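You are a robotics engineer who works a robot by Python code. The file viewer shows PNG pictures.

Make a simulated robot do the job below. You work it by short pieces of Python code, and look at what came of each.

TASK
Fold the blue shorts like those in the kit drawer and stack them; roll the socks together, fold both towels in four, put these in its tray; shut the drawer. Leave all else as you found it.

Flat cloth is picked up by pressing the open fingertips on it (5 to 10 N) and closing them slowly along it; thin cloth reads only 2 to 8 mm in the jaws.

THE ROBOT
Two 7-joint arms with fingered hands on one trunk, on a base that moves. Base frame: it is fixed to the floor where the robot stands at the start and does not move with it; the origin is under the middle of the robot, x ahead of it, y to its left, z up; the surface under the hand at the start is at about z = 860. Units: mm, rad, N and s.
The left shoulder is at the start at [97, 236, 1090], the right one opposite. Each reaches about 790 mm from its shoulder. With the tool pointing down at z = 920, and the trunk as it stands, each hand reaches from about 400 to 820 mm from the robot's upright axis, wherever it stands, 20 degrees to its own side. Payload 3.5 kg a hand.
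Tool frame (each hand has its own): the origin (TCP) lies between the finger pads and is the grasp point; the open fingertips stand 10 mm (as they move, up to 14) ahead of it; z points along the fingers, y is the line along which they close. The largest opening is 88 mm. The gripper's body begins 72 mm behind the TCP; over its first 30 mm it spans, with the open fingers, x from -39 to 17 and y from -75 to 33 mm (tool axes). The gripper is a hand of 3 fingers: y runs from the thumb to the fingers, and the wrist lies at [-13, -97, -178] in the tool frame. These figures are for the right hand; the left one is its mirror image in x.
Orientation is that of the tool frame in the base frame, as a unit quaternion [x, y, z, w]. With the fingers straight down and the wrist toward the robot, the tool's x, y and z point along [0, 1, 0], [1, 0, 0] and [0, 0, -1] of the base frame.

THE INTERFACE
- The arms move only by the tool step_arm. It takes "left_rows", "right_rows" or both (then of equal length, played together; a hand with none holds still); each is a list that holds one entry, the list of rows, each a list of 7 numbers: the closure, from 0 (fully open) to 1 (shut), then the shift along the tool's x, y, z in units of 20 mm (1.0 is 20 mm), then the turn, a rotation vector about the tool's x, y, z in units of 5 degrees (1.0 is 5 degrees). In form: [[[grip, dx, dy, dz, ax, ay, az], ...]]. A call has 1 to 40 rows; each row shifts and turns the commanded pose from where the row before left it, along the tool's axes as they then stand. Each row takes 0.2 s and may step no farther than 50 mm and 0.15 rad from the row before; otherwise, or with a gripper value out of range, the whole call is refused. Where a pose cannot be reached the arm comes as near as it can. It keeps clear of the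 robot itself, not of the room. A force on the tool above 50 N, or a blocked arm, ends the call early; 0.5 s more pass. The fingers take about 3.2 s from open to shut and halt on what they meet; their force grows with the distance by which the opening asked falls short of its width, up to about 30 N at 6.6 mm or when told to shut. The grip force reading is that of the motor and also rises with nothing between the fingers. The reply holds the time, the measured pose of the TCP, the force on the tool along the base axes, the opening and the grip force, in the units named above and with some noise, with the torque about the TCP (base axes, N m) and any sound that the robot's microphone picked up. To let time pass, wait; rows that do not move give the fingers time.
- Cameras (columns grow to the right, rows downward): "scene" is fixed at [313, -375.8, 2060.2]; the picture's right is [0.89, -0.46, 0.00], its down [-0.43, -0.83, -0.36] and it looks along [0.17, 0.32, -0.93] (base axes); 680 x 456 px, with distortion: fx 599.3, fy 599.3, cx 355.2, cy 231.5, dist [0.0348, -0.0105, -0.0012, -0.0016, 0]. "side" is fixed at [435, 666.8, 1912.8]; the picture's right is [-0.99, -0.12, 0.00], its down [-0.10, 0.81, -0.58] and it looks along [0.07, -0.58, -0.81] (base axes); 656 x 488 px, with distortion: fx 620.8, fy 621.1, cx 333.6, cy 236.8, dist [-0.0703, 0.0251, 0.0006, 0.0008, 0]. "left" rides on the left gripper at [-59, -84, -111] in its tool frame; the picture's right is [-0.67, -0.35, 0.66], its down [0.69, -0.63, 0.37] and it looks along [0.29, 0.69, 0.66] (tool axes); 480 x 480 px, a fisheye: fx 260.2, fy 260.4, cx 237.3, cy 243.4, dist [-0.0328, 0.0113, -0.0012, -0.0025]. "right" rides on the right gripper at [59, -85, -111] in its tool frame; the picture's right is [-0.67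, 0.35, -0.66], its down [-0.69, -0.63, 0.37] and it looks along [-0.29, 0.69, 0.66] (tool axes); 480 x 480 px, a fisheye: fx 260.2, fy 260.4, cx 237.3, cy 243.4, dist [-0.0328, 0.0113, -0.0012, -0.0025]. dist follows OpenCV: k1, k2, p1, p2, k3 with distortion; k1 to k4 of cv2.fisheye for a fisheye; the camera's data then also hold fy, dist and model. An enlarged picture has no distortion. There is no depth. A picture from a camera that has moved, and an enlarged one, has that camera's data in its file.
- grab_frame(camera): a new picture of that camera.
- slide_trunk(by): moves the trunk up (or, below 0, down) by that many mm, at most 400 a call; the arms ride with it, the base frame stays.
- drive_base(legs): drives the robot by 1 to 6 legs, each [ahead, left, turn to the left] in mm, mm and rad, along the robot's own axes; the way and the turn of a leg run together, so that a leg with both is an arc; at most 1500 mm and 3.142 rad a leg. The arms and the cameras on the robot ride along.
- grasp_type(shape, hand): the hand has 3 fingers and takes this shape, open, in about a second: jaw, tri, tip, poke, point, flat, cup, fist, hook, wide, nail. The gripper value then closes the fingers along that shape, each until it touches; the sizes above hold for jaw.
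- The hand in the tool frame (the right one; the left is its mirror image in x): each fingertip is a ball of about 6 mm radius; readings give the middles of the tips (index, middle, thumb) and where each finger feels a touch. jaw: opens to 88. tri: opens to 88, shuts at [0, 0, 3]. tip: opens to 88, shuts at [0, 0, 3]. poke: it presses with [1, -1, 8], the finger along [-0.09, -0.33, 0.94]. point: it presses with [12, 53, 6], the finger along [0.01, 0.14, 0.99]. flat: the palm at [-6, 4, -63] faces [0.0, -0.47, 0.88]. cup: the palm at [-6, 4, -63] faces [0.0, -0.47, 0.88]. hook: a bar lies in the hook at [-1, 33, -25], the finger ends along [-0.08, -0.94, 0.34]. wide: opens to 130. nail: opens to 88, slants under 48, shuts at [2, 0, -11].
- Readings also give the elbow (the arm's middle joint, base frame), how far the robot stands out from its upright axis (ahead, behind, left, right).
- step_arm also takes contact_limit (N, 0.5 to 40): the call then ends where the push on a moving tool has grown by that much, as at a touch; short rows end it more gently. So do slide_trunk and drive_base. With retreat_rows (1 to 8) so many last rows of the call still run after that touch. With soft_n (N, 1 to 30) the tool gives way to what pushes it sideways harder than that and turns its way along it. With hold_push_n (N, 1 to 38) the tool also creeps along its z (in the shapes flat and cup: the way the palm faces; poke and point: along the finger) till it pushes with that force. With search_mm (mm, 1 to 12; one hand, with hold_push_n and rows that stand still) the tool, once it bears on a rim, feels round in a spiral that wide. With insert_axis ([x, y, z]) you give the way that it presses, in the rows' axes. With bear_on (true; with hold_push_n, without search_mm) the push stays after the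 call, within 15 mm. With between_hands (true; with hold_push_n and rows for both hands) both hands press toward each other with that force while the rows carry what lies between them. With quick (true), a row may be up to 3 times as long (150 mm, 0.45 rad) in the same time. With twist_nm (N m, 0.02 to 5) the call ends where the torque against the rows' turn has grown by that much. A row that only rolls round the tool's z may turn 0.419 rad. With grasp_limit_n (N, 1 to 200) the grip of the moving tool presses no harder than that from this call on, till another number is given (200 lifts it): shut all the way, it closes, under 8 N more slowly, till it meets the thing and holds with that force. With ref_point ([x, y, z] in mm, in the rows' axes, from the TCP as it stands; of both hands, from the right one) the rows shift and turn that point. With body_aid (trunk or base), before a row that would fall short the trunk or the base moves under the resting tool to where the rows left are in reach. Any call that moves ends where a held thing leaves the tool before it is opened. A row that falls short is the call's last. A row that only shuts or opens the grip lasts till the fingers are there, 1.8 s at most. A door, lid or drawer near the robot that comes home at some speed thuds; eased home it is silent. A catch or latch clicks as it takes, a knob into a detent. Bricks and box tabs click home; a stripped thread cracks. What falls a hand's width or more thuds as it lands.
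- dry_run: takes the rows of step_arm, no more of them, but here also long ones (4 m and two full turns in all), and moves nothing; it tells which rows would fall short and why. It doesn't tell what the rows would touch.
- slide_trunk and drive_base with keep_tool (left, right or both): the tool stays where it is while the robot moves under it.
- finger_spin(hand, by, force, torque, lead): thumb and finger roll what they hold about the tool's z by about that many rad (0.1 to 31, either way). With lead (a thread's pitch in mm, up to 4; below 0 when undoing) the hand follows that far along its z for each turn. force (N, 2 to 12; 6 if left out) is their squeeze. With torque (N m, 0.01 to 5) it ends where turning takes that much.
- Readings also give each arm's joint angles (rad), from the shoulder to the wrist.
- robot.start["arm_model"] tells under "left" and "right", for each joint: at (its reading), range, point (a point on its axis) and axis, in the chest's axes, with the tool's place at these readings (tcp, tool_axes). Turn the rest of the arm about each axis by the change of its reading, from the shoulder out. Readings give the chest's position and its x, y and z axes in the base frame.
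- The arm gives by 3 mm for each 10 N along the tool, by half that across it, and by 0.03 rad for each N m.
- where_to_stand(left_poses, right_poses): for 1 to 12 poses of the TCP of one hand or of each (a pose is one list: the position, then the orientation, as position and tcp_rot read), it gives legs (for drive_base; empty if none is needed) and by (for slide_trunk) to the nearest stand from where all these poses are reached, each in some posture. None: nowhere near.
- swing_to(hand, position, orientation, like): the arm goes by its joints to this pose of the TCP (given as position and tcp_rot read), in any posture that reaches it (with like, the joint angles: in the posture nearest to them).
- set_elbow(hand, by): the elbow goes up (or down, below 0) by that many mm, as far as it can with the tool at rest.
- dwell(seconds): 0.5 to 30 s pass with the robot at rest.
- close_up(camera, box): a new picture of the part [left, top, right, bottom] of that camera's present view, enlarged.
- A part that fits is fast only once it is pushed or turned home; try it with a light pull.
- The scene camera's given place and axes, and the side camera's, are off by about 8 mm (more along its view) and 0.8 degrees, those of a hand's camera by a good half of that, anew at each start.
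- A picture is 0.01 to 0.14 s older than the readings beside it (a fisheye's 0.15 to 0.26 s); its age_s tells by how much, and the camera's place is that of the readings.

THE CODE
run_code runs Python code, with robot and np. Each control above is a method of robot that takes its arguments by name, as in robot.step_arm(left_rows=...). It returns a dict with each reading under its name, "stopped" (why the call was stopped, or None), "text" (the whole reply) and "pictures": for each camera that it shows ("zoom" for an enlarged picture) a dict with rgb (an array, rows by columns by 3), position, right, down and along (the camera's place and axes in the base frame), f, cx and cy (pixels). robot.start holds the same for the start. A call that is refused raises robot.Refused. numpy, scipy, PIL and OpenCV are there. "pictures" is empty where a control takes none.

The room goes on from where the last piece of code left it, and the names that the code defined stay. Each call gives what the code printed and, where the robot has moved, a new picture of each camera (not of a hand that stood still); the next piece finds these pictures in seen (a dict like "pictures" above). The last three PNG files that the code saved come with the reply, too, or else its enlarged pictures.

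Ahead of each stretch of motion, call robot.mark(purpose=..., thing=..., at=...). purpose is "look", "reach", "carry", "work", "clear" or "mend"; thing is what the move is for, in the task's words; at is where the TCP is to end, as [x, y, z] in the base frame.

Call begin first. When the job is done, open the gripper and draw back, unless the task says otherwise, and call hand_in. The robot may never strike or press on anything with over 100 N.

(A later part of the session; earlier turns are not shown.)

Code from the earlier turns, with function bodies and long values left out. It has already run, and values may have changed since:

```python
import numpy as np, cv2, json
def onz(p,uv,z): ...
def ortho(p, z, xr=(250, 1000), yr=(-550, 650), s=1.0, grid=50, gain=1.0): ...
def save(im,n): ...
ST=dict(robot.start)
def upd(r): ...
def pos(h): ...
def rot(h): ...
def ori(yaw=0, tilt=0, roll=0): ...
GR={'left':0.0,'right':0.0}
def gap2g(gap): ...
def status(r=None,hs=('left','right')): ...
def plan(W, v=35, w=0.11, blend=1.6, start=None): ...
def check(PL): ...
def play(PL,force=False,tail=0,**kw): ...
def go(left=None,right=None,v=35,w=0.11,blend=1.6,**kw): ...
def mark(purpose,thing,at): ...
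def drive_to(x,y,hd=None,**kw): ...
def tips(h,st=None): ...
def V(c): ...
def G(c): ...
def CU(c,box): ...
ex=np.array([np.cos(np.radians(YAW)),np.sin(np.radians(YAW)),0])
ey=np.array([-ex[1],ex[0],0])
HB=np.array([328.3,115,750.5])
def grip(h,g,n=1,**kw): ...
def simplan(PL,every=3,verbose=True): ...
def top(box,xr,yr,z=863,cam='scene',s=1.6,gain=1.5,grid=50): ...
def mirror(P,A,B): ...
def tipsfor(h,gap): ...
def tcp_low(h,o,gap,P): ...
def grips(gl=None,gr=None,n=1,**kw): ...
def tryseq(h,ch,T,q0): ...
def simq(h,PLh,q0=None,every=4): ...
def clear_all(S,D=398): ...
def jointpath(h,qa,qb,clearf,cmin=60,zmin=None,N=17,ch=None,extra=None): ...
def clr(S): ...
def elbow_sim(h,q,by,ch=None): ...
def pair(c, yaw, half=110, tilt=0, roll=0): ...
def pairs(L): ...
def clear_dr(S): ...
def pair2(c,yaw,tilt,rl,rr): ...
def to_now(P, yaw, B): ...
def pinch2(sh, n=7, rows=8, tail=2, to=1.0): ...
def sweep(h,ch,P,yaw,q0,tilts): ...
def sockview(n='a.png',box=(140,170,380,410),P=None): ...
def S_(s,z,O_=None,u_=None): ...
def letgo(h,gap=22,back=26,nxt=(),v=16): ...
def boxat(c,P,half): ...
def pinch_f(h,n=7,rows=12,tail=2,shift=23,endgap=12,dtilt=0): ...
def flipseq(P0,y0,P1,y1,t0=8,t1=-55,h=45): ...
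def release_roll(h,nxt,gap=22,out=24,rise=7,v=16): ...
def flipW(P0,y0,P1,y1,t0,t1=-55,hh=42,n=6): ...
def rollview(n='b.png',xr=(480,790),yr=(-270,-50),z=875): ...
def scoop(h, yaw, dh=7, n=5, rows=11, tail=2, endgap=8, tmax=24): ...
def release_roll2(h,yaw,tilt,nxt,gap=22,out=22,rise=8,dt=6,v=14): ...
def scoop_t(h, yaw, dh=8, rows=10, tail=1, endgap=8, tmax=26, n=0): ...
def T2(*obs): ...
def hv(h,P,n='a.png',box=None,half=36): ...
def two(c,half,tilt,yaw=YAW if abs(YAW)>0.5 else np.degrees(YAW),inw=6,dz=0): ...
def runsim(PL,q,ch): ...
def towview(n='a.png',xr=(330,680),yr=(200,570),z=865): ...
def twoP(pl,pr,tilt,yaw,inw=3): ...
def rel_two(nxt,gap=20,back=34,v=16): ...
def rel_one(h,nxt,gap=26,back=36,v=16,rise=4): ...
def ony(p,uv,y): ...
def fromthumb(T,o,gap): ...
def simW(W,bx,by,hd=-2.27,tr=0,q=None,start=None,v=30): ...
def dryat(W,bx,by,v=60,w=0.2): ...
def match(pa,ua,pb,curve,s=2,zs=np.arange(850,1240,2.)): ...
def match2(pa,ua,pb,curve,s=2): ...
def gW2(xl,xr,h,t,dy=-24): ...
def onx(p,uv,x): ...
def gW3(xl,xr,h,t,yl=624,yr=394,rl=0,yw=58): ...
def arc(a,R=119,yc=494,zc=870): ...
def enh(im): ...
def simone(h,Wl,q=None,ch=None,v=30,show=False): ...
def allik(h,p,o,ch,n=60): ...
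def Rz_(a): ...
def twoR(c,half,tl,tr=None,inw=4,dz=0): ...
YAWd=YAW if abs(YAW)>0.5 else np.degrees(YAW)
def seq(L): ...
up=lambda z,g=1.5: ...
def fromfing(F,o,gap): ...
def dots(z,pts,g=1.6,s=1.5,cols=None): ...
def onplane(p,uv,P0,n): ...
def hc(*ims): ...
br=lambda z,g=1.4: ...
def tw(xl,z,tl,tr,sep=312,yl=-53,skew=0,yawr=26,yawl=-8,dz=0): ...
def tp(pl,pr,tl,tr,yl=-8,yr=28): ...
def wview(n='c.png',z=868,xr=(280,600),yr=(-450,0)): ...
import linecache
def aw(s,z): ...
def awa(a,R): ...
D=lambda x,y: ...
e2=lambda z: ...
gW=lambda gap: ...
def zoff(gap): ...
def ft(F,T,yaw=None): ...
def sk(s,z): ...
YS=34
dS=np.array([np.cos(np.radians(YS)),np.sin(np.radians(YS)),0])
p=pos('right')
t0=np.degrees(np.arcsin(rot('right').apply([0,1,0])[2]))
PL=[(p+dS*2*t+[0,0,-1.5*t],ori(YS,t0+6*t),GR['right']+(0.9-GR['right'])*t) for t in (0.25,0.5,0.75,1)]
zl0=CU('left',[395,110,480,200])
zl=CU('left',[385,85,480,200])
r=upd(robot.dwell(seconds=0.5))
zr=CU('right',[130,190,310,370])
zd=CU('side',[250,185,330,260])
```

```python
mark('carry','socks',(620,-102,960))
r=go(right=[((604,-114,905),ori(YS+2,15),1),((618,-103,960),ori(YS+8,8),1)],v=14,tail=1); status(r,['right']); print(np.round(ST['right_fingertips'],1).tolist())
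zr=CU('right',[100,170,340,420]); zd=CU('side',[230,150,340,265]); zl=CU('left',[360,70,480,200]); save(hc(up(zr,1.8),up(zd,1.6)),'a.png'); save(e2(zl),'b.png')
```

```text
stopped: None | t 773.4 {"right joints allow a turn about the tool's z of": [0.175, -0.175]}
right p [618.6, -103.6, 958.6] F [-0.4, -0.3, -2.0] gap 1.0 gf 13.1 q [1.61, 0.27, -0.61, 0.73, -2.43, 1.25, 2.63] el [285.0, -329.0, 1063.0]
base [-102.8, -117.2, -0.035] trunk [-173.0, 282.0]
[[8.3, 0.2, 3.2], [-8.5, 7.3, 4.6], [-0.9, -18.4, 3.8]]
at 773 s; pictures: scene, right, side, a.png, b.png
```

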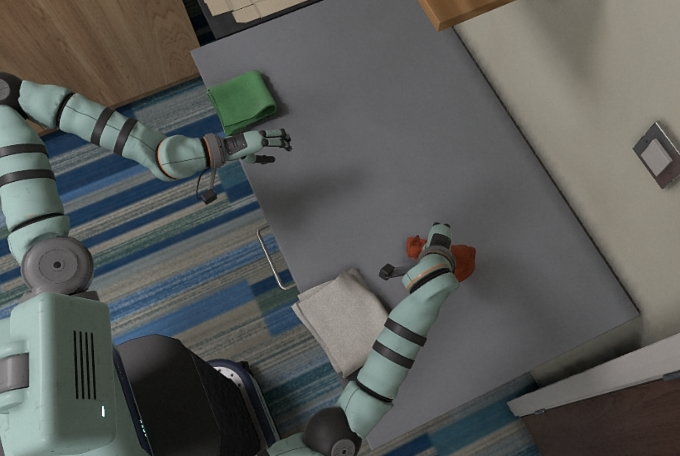

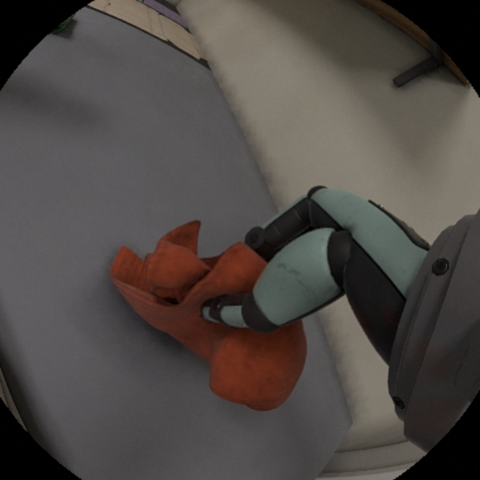

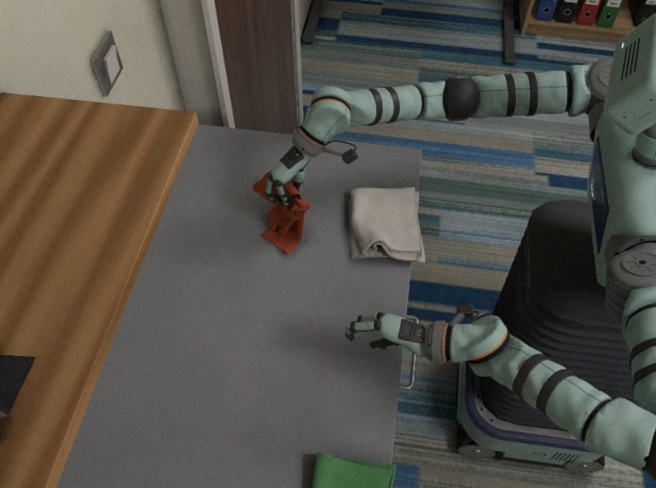

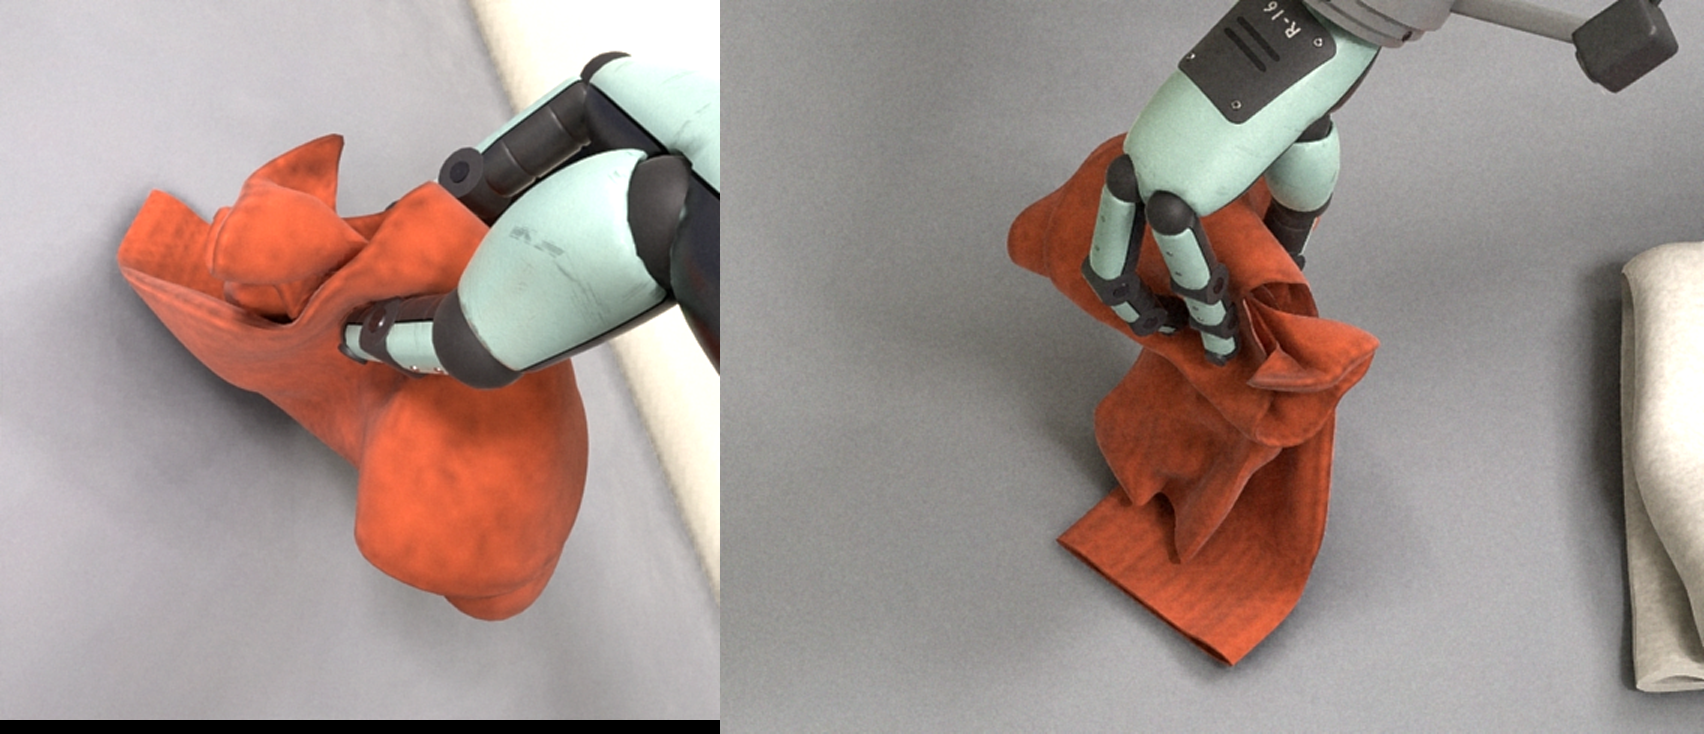

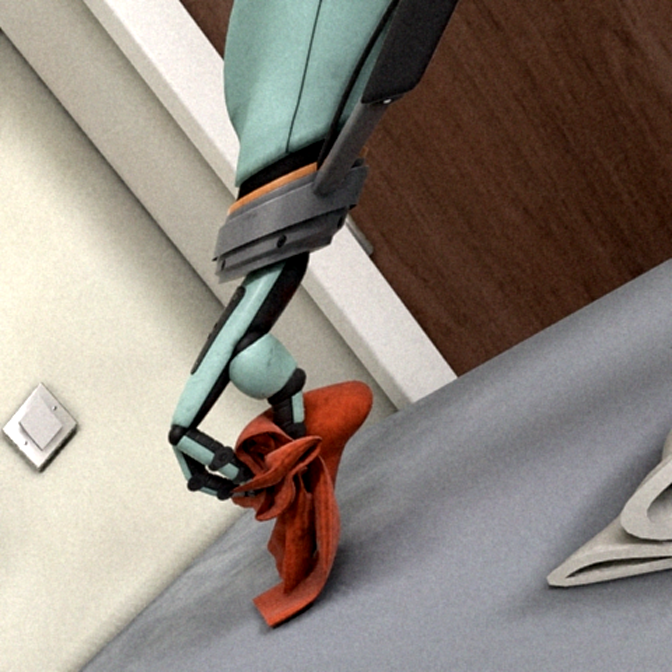

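```python
ks=sorted([k for k in linecache.cache if k.startswith('code')],key=lambda k:int(k[4:]))
W={'right':[((600,-110,1020),ori(55,3),1),((460,-156,1045),ori(88,-8),1)]}
PL=plan(W,30,0.12); print(check(PL),simplan(PL,verbose=False))
mark('carry','socks',(245,-170,1045))
r=play(PL); status(r,['right'])
r=drive_to(-318,-131,np.radians(YAWd)); status(r); print(np.round(ST['right_fingertips'],1).tolist())
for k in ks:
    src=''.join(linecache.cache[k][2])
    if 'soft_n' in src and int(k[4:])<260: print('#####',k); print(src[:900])
```

```text
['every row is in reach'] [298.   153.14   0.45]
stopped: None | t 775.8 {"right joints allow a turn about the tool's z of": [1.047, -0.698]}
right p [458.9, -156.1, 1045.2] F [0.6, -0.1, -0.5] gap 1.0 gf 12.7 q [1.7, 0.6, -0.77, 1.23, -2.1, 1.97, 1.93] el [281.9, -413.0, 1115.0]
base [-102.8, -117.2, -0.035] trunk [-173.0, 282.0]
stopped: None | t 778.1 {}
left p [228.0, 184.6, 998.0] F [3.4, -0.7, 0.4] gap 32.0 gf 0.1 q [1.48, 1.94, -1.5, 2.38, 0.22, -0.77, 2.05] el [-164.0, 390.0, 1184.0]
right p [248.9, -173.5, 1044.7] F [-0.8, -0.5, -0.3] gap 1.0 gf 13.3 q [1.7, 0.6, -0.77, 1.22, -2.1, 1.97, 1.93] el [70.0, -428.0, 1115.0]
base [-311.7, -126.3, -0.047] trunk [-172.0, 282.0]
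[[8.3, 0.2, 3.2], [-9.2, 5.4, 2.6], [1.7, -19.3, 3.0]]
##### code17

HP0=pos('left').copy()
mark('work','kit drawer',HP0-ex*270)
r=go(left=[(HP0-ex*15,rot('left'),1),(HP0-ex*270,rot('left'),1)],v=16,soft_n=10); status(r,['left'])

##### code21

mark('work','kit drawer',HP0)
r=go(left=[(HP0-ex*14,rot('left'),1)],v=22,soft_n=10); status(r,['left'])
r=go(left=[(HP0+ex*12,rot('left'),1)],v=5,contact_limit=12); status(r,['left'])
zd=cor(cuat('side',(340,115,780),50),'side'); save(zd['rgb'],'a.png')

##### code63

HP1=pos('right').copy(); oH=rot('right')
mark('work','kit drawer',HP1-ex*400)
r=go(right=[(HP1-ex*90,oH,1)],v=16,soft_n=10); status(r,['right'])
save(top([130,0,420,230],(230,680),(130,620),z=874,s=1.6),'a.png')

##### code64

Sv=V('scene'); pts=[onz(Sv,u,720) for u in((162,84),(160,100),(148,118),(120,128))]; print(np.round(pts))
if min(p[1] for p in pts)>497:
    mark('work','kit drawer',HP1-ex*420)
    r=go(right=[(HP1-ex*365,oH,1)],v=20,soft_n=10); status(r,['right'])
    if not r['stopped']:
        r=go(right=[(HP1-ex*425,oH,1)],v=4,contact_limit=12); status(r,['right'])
at 778 s; pictures: scene, right, left, side
```

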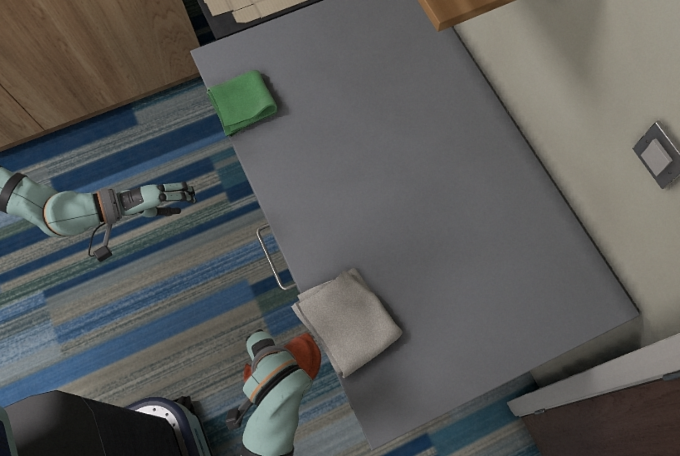

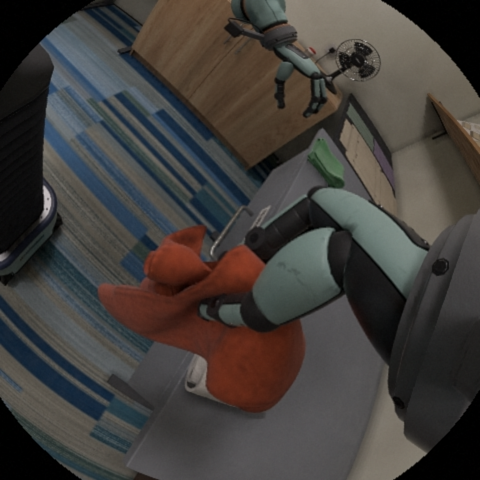

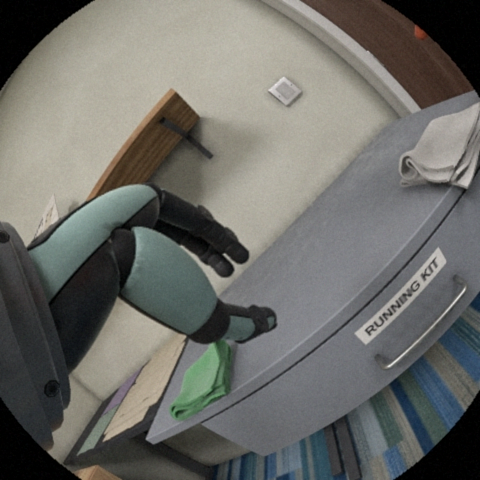

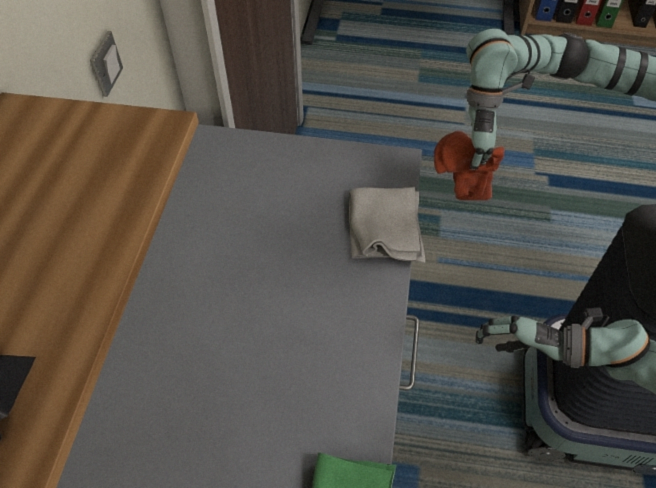

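```python
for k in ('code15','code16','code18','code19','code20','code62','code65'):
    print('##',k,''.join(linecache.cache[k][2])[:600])
oH=ori(YAWd,70); zH=oH.apply([0,0,1]); HB=np.array(HB,float); g34=gap2g(34)
Wa=[((235,150,900),ori(YAWd,52),g34),(HB-zH*75+[0,0,12],oH,g34),(HB-zH*45,oH,g34),(HB+zH*7,oH,g34)]
Wp=[(HB+zH*7-ex*200,oH,1),(HB+zH*7-ex*388,oH,1)]
print(check(plan({'left':Wa+Wp},40,0.14)))
q_,*rr=simone('left',Wa+Wp,show=True,v=45); print(rr)
zl=CU('left',[350,250,480,390]); save(dots(zl,[HB,HB+ey*77,HB-ey*77],1.4),'a.png')
```

```text
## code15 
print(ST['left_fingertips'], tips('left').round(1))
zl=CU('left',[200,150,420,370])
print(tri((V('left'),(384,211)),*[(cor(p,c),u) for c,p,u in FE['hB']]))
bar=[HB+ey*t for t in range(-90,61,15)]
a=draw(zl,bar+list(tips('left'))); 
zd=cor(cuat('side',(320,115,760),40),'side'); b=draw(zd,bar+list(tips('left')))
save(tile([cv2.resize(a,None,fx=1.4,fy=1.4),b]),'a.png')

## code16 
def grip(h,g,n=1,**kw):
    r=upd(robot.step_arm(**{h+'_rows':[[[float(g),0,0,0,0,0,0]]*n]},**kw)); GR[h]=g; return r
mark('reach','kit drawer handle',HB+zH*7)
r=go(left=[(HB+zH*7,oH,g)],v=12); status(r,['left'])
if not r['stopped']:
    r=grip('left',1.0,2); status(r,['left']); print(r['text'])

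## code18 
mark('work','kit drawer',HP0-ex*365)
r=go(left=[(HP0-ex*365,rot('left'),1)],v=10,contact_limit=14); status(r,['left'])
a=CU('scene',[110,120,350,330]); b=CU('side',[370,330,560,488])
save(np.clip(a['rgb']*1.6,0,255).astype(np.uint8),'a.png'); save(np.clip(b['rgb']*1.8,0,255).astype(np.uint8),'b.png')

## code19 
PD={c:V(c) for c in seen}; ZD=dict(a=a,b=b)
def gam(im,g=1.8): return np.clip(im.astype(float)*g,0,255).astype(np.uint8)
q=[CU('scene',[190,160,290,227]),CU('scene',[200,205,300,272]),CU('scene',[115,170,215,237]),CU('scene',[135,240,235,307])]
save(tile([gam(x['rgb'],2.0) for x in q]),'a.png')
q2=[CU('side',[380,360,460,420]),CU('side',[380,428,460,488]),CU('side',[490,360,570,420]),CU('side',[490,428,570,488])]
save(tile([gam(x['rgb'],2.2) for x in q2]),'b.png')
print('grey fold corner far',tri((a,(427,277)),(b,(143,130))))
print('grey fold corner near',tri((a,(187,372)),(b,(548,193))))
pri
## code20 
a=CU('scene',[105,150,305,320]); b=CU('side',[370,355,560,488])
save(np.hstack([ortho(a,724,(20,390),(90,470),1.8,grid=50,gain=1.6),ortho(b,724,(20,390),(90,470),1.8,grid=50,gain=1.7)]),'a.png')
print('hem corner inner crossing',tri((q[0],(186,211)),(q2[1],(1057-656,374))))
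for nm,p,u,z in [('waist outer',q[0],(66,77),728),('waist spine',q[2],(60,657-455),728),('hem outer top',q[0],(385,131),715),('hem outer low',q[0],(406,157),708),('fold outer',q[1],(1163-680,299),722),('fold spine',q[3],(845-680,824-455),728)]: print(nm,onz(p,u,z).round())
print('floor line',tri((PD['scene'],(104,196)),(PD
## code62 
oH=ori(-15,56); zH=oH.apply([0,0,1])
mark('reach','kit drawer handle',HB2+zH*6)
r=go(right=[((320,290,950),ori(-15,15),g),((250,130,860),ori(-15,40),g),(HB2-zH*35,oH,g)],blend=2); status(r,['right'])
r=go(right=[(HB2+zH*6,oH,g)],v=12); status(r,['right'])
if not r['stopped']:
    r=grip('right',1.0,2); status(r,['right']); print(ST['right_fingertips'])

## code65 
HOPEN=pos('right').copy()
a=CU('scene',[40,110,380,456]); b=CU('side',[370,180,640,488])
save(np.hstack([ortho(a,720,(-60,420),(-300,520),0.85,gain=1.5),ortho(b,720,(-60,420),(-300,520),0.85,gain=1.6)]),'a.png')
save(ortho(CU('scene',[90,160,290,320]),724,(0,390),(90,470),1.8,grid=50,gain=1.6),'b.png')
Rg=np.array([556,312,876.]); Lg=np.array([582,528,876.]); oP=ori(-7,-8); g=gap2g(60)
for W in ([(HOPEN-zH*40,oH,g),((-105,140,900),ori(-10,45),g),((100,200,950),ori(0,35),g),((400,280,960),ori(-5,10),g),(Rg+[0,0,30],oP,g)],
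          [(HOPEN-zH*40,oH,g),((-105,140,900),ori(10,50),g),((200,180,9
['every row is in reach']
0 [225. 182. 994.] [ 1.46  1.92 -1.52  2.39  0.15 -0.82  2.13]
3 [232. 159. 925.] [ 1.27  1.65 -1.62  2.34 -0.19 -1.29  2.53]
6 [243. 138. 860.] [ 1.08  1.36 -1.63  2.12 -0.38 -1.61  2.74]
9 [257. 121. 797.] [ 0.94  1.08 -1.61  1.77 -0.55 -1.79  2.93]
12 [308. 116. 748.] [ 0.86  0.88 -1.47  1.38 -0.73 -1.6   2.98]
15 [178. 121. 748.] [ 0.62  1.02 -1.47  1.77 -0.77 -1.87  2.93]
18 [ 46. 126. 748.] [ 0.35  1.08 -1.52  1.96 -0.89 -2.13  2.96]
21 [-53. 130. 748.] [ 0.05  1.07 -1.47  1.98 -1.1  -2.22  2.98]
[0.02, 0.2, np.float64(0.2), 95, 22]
at 778 s; pictures: scene, side, a.png
```

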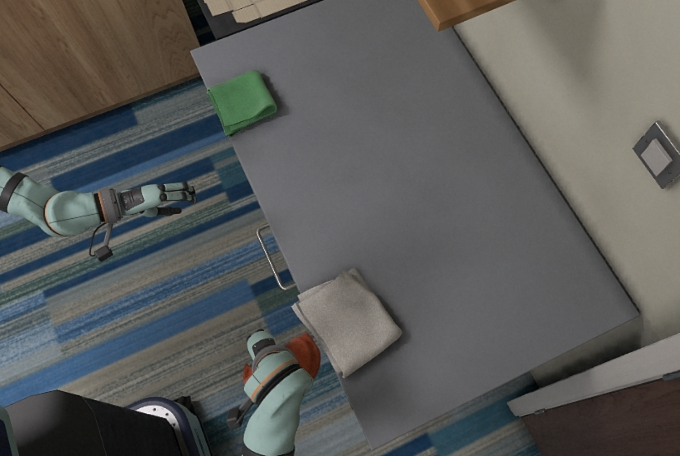

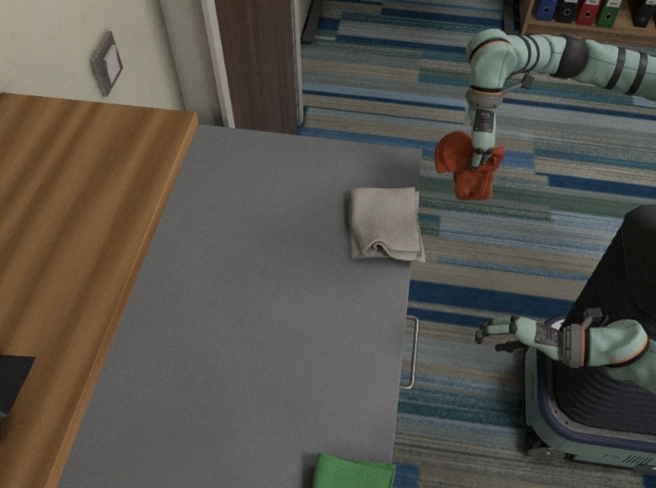

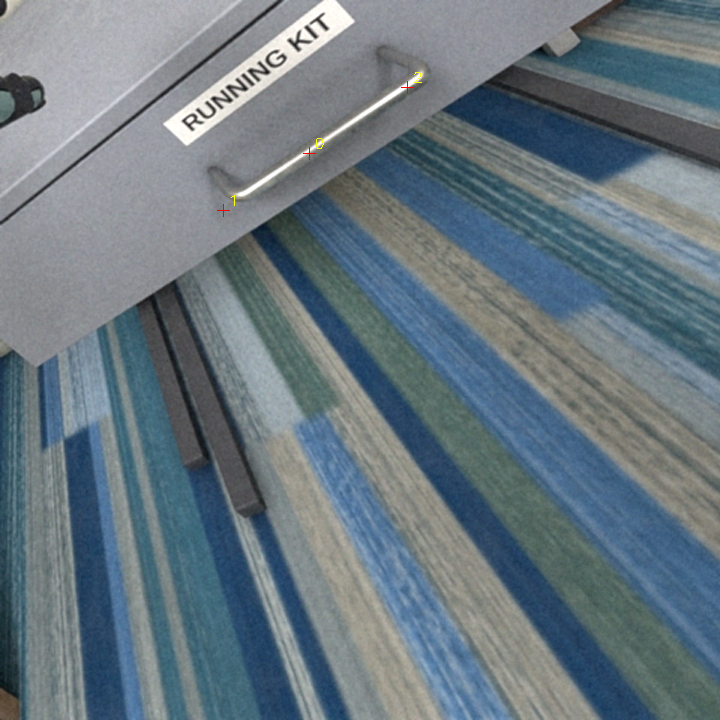

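```python
oH=ori(YAWd,64); zH=oH.apply([0,0,1]); g34=gap2g(34)
Wa=[((240,150,900),ori(YAWd,48),g34),(HB-zH*75+[0,0,4],oH,g34),(HB-zH*40,oH,g34)]
mark('reach','kit drawer handle',HB+zH*7)
r=go(left=Wa,v=32,grasp_limit_n=200); 
r=go(left=[(HB+zH*7,oH,g34)],v=12); status(r,['left'])
if not r['stopped'] and np.linalg.norm(ST['left_ft_force'])<8:
    r=grip('left',1.0,2); status(r,['left']); print(np.round(ST['left_fingertips'],1).tolist(),r.get('left_touch'))
save(hc(up(CU('left',[170,190,350,370]),1.6),up(CU('side',[385,310,465,400]),1.6)),'a.png')
```

```text
stopped: None | t 783.2 {"left joints allow a turn about the tool's z of": [2.618, -2.443]}
left p [335.1, 114.5, 748.0] F [1.0, -0.1, 2.4] gap 32.0 gf 0.0 q [0.88, 0.9, -1.41, 1.4, -0.72, -1.4, 2.86] el [-22.0, 286.0, 933.0]
base [-311.5, -126.3, -0.047] trunk [-172.0, 282.0]
stopped: None | t 785.3 {'left_mean force': [2.71, -0.07, 2.18], 'left_touch': [[-4.7, 3.4, -4.4], [5.8, 0.5, -1.9], [-1.5, -2.7, -4.6]], 'right_mean force': [0.06, -0.82, -0.97], "left joints allow a turn about the tool's z of": [2.618, -2.443]}
left p [337.3, 115.2, 746.1] F [7.1, 0.1, 1.5] gap 0.0 gf 29.8 q [0.89, 0.9, -1.41, 1.39, -0.72, -1.4, 2.86] el [-22.0, 285.0, 933.0]
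base [-311.5, -126.3, -0.047] trunk [-172.0, 282.0]
[[-4.7, 2.5, 3.6], [6.9, 1.0, 0.5], [-1.7, -4.4, 1.1]] [[-4.7, 3.4, -4.4], [5.8, 0.5, -1.9], [-1.5, -2.7, -4.6]]
at 785 s; pictures: scene, left, side, a.png
```

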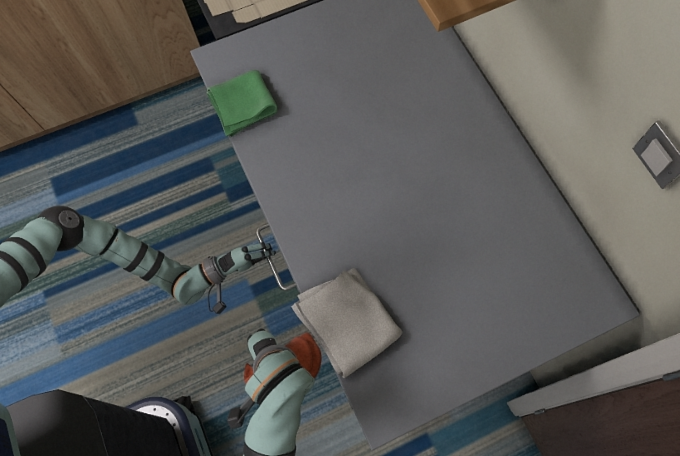

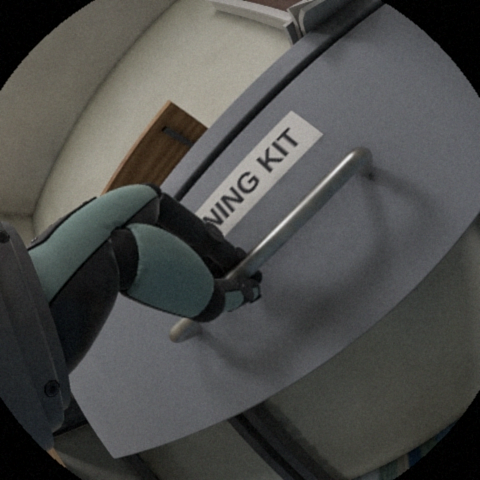

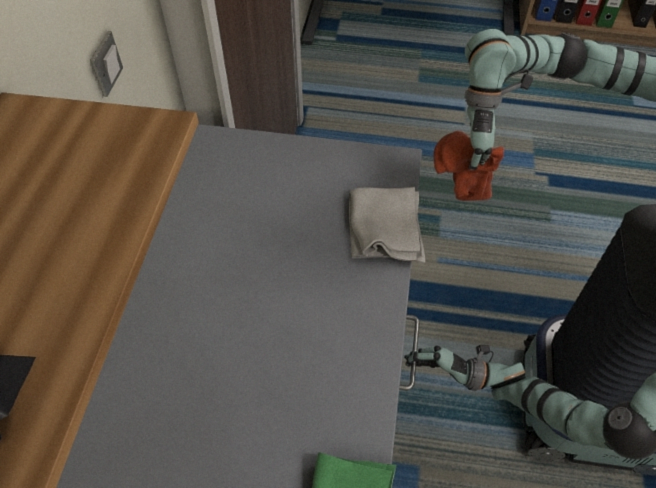

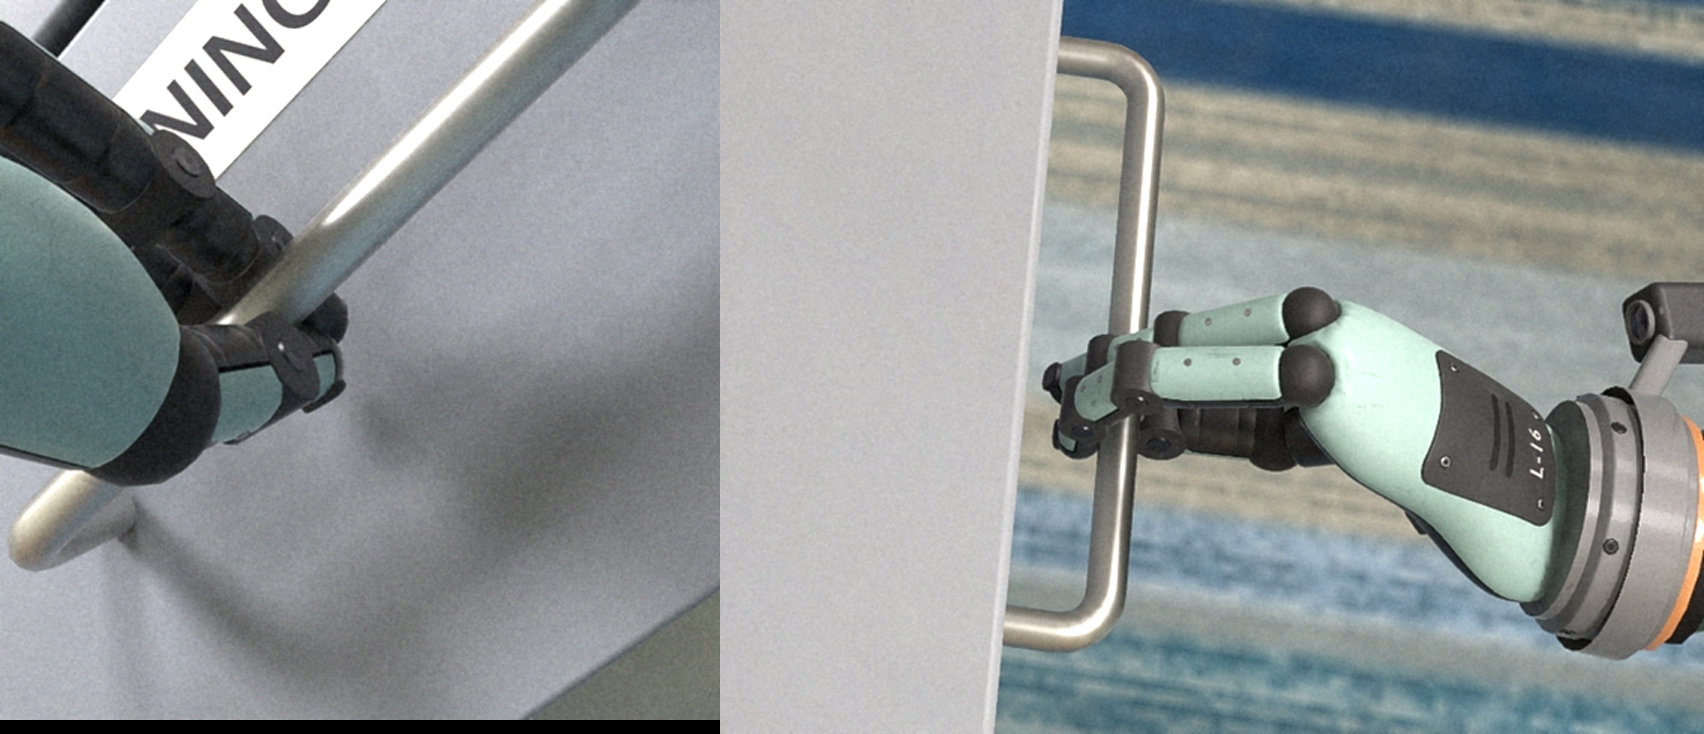

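```python
HP0=pos('left').copy(); oH=rot('left')
mark('work','kit drawer',HP0-ex*388)
r=go(left=[(HP0-ex*15,oH,1),(HP0-ex*388,oH,1)],v=17,soft_n=10); status(r); print(r['text'][:300] if 'sound' in r['text'] or 'thud' in r['text'] else '')
a=CU('scene',[60,110,400,456]); b=CU('side',[390,170,656,488])
save(hc(ortho(a,700,(-70,420),(-300,520),1.2,gain=1.5),ortho(b,700,(-70,420),(-300,520),1.2,gain=1.6)),'a.png')
```

```text
stopped: None | t 790.7 {'left_touch': [[-6.3, 5.5, -9.2], [4.4, 1.8, -2.4], [-1.4, -2.5, -4.9]], "left joints allow a turn about the tool's z of": [2.094, -0.349]}
left p [-48.9, 130.6, 745.0] F [15.1, 1.2, 2.7] gap 0.0 gf 29.6 q [-0.02, 1.1, -1.39, 2.07, -1.15, -2.04, 2.87] el [-249.0, 367.0, 927.0]
right p [249.6, -173.3, 1044.5] F [0.4, -0.7, -0.6] gap 1.0 gf 13.0 q [1.7, 0.6, -0.77, 1.22, -2.1, 1.97, 1.93] el [70.0, -429.0, 1115.0]
base [-311.5, -126.3, -0.047] trunk [-172.0, 282.0]
at 791 s; pictures: scene, left, side, a.png
```

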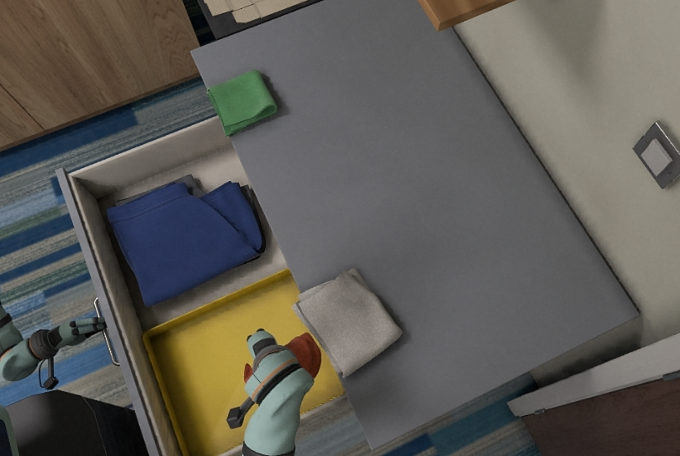

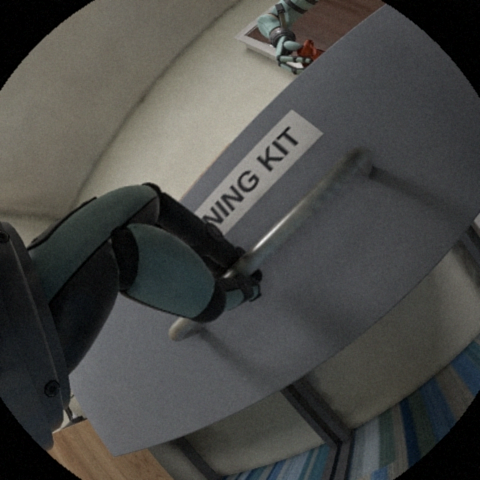

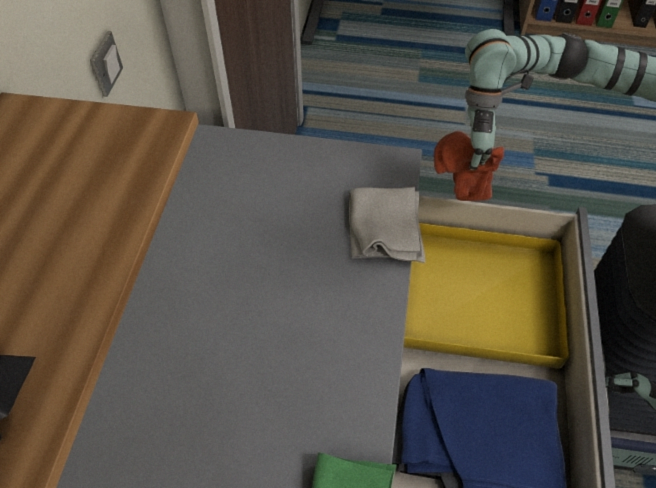

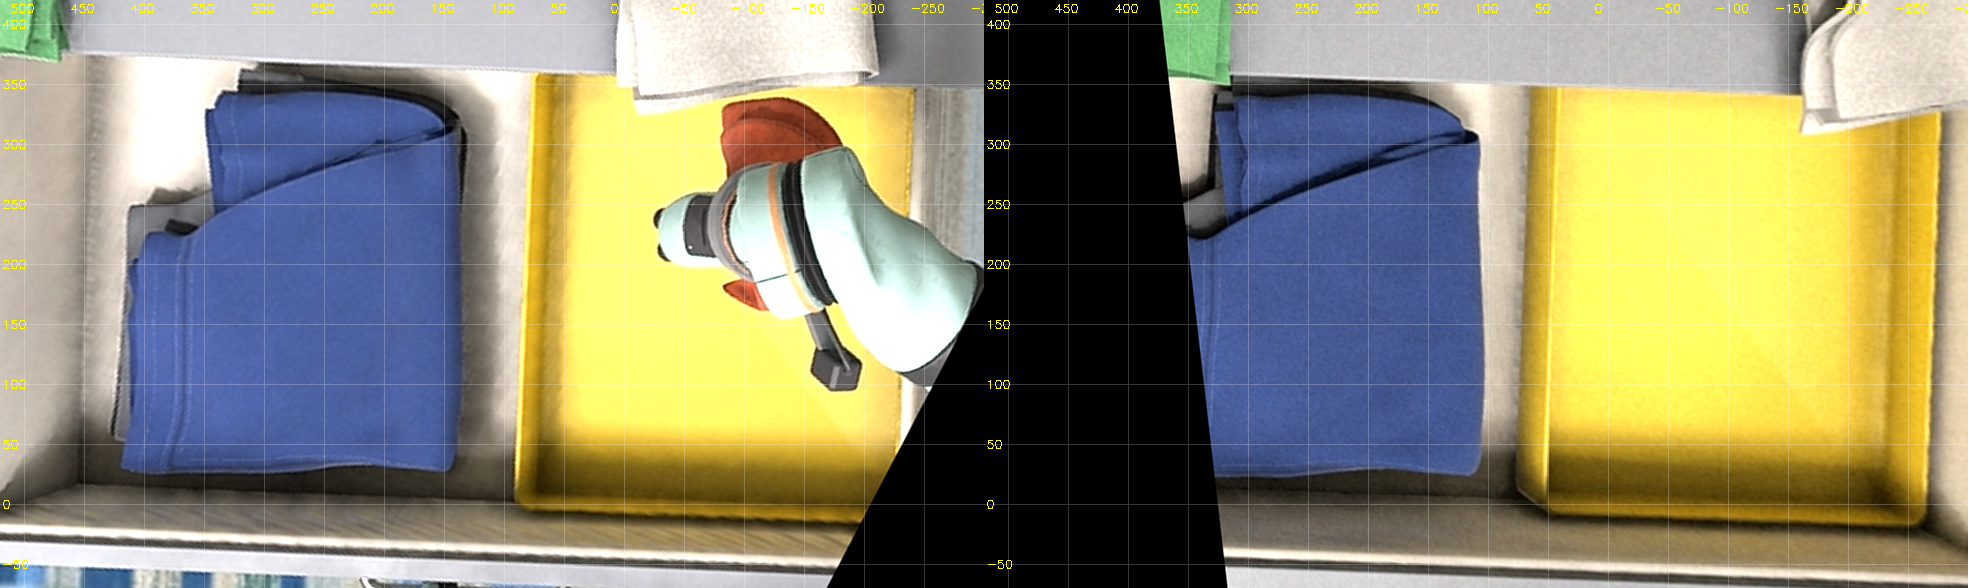

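```python
za=CU('scene',[120,300,200,370]); zb=CU('side',[530,325,600,385]); zc=CU('side',[530,195,610,265]); pr_=G('right'); ze=CU('scene',[270,370,370,450])
save(hc(br(za,1.8),br(zb,2.0)),'a.png'); save(hc(br(zc,2.0),br(ze,1.6)),'b.png'); save(cv2.resize(br(pr_,1.7),None,fx=2,fy=2,interpolation=cv2.INTER_CUBIC),'c.png')
```

```text
at 791 s; pictures: a.png, b.png, c.png
```

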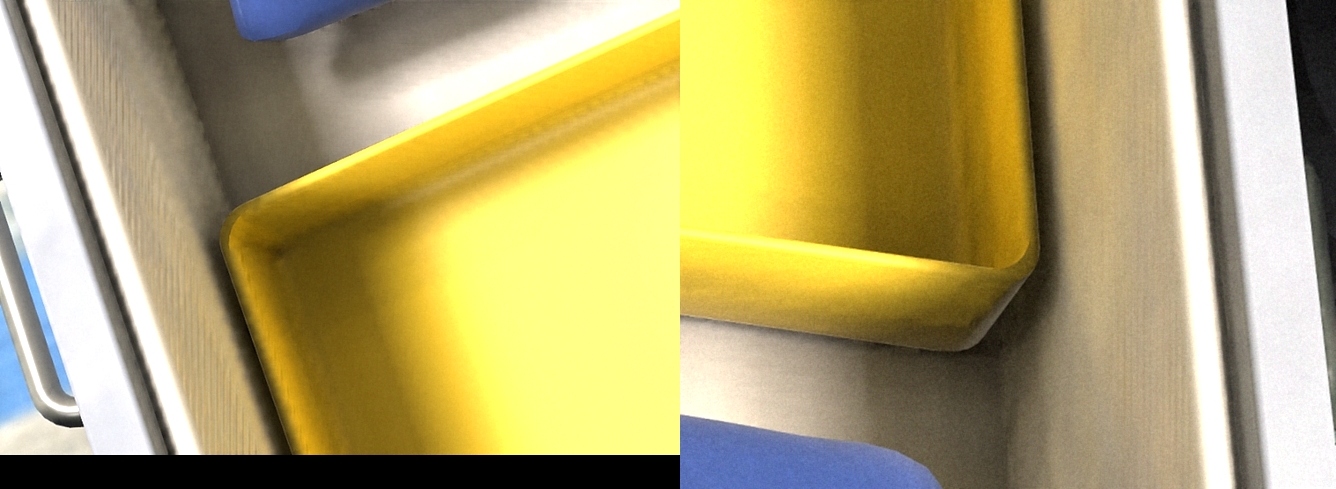

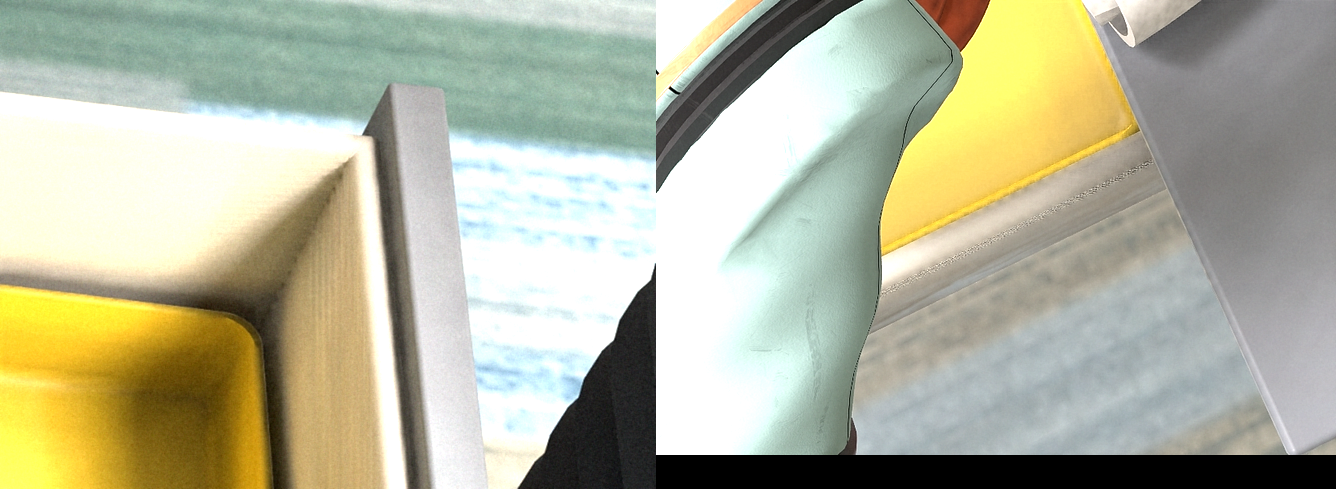

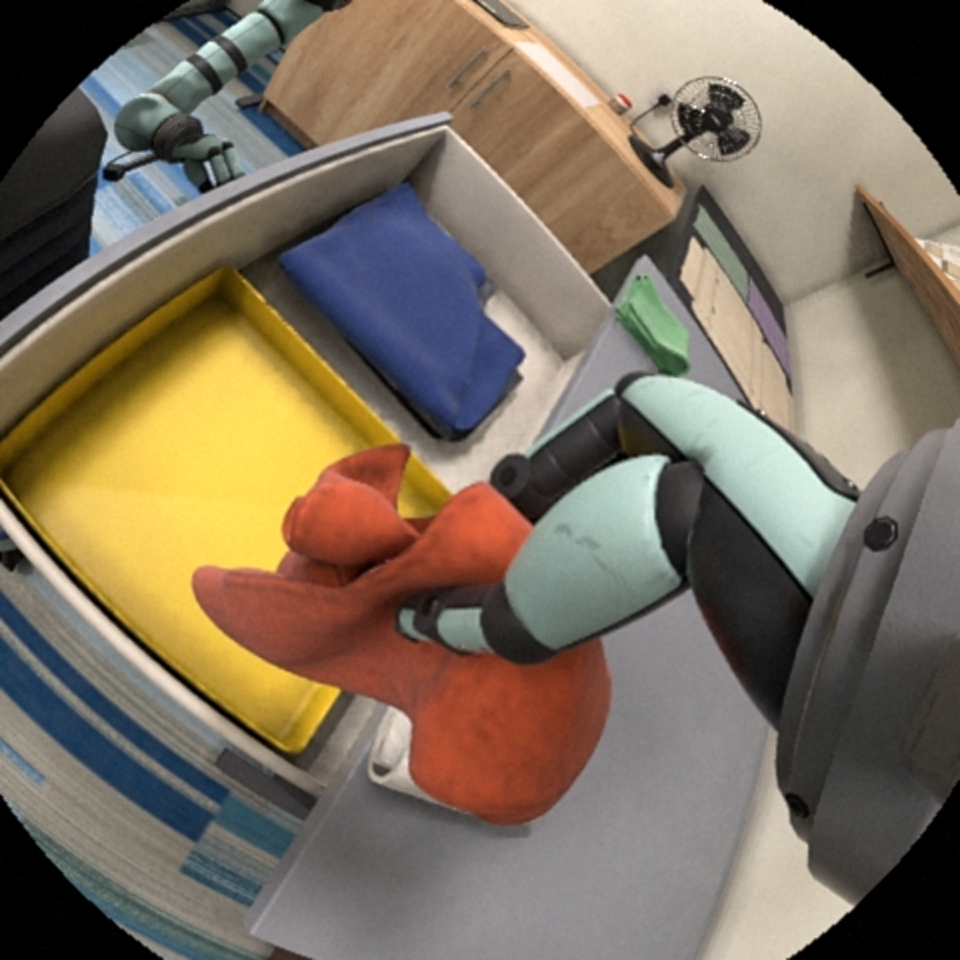

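```python
print('rim FL',T2((za,(226,218),1),(zb,(350,266),1)),T2((pr_,(228,266),2),(zb,(350,266),1)))
print('floor FL',T2((za,(278,250),1),(pr_,(217,300),2)))
print('outer base FL',onz(zb,(292,348),680).round(),onz(zb,(292,348),690).round())
print('rim FR',T2((zc,(250,325),1),(pr_,(-2,465),2)),onz(zc,(250,325),725).round())
print('floor FR',T2((zc,(212,395),1),(pr_,(12,478),2)))
print('rim BR',T2((ze,(482,131),1),(pr_,(295,752),2)))
print('wall top R',T2((zc,(360,140),1),(ze,(0,0),1)) if False else [onz(zc,(360,138),z).round() for z in (780,800,820)],[onz(ze,(400,232),z).round() for z in (780,800,820)],[onz(pr_,(75,335),z).round() for z in (780,800,820)])
print('panel top',[onz(zc,(390,85),z).round() for z in (820,832)])
```

```text
rim FL (array([ 10.4,  73. , 744.8]), [0.1, 0.1]) (array([ 12.6,  72.7, 743. ]), [2.7, 2.7])
floor FL (array([  8.8,  81.7, 666.8]), [4.1, 4.1])
outer base FL [  5.  66. 680.] [  8.  71. 690.]
rim FR (array([   6.9, -223.1,  744.8]), [6.4, 6.4]) [  -7. -240.  725.]
floor FR (array([  10.3, -219. ,  708.9]), [7.2, 7.2])
rim BR (array([ 345.8, -244.4,  754.3]), [3.4, 3.4])
wall top R [array([ -32., -282.,  780.]), array([ -23., -265.,  800.]), array([ -15., -249.,  820.])] [array([ 302., -268.,  780.]), array([ 302., -269.,  800.]), array([ 302., -271.,  820.])] [array([ 213., -253.,  780.]), array([ 212., -253.,  800.]), array([ 211., -252.,  820.])]
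panel top [array([ -28., -272.,  820.]), array([ -22., -262.,  832.])]
at 791 s; pictures: none, as the robot has not moved
```

```python
print('rim side R',onz(zc,(20,290),745).round(),onz(zc,(200,312),745).round(),'foot',[onz(zc,(20,366),z).round() for z in (680,690,700,710)])
print('rim scene L',onz(za,(500,92),745).round(),'foot',[onz(za,(520,150),z).round() for z in (680,690,700,710)])
print('rim side L',onz(zb,(100,238),745).round(),'outer foot',[onz(zb,(100,328),z).round() for z in (680,690,700,710)])
print('rim rcam L',onz(pr_,(150,172),745).round(),'foot',[onz(pr_,(142,181),z).round() for z in (680,690,700,710)])
zr=CU('right',[80,200,320,440]); zd=CU('side',[425,115,520,210]); zl=CU('left',[240,10,340,90]); save(hc(up(zr,1.6),up(zd,1.6)),'a.png')
```

```text
rim side R [  76. -231.  745.] [  16. -229.  745.] foot [array([  59., -247.,  680.]), array([  62., -240.,  690.]), array([  65., -232.,  700.]), array([  68., -225.,  710.])]
rim scene L [109.  70. 745.] foot [array([ 97.,  69., 680.]), array([ 99.,  66., 690.]), array([100.,  63., 700.]), array([102.,  60., 710.])]
rim side L [ 74.  73. 745.] outer foot [array([ 56.,  67., 680.]), array([ 59.,  71., 690.]), array([ 62.,  76., 700.]), array([ 65.,  81., 710.])]
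rim rcam L [132.  64. 745.] foot [array([126.,  78., 680.]), array([127.,  71., 690.]), array([129.,  65., 700.]), array([130.,  58., 710.])]
at 791 s; pictures: a.png
```

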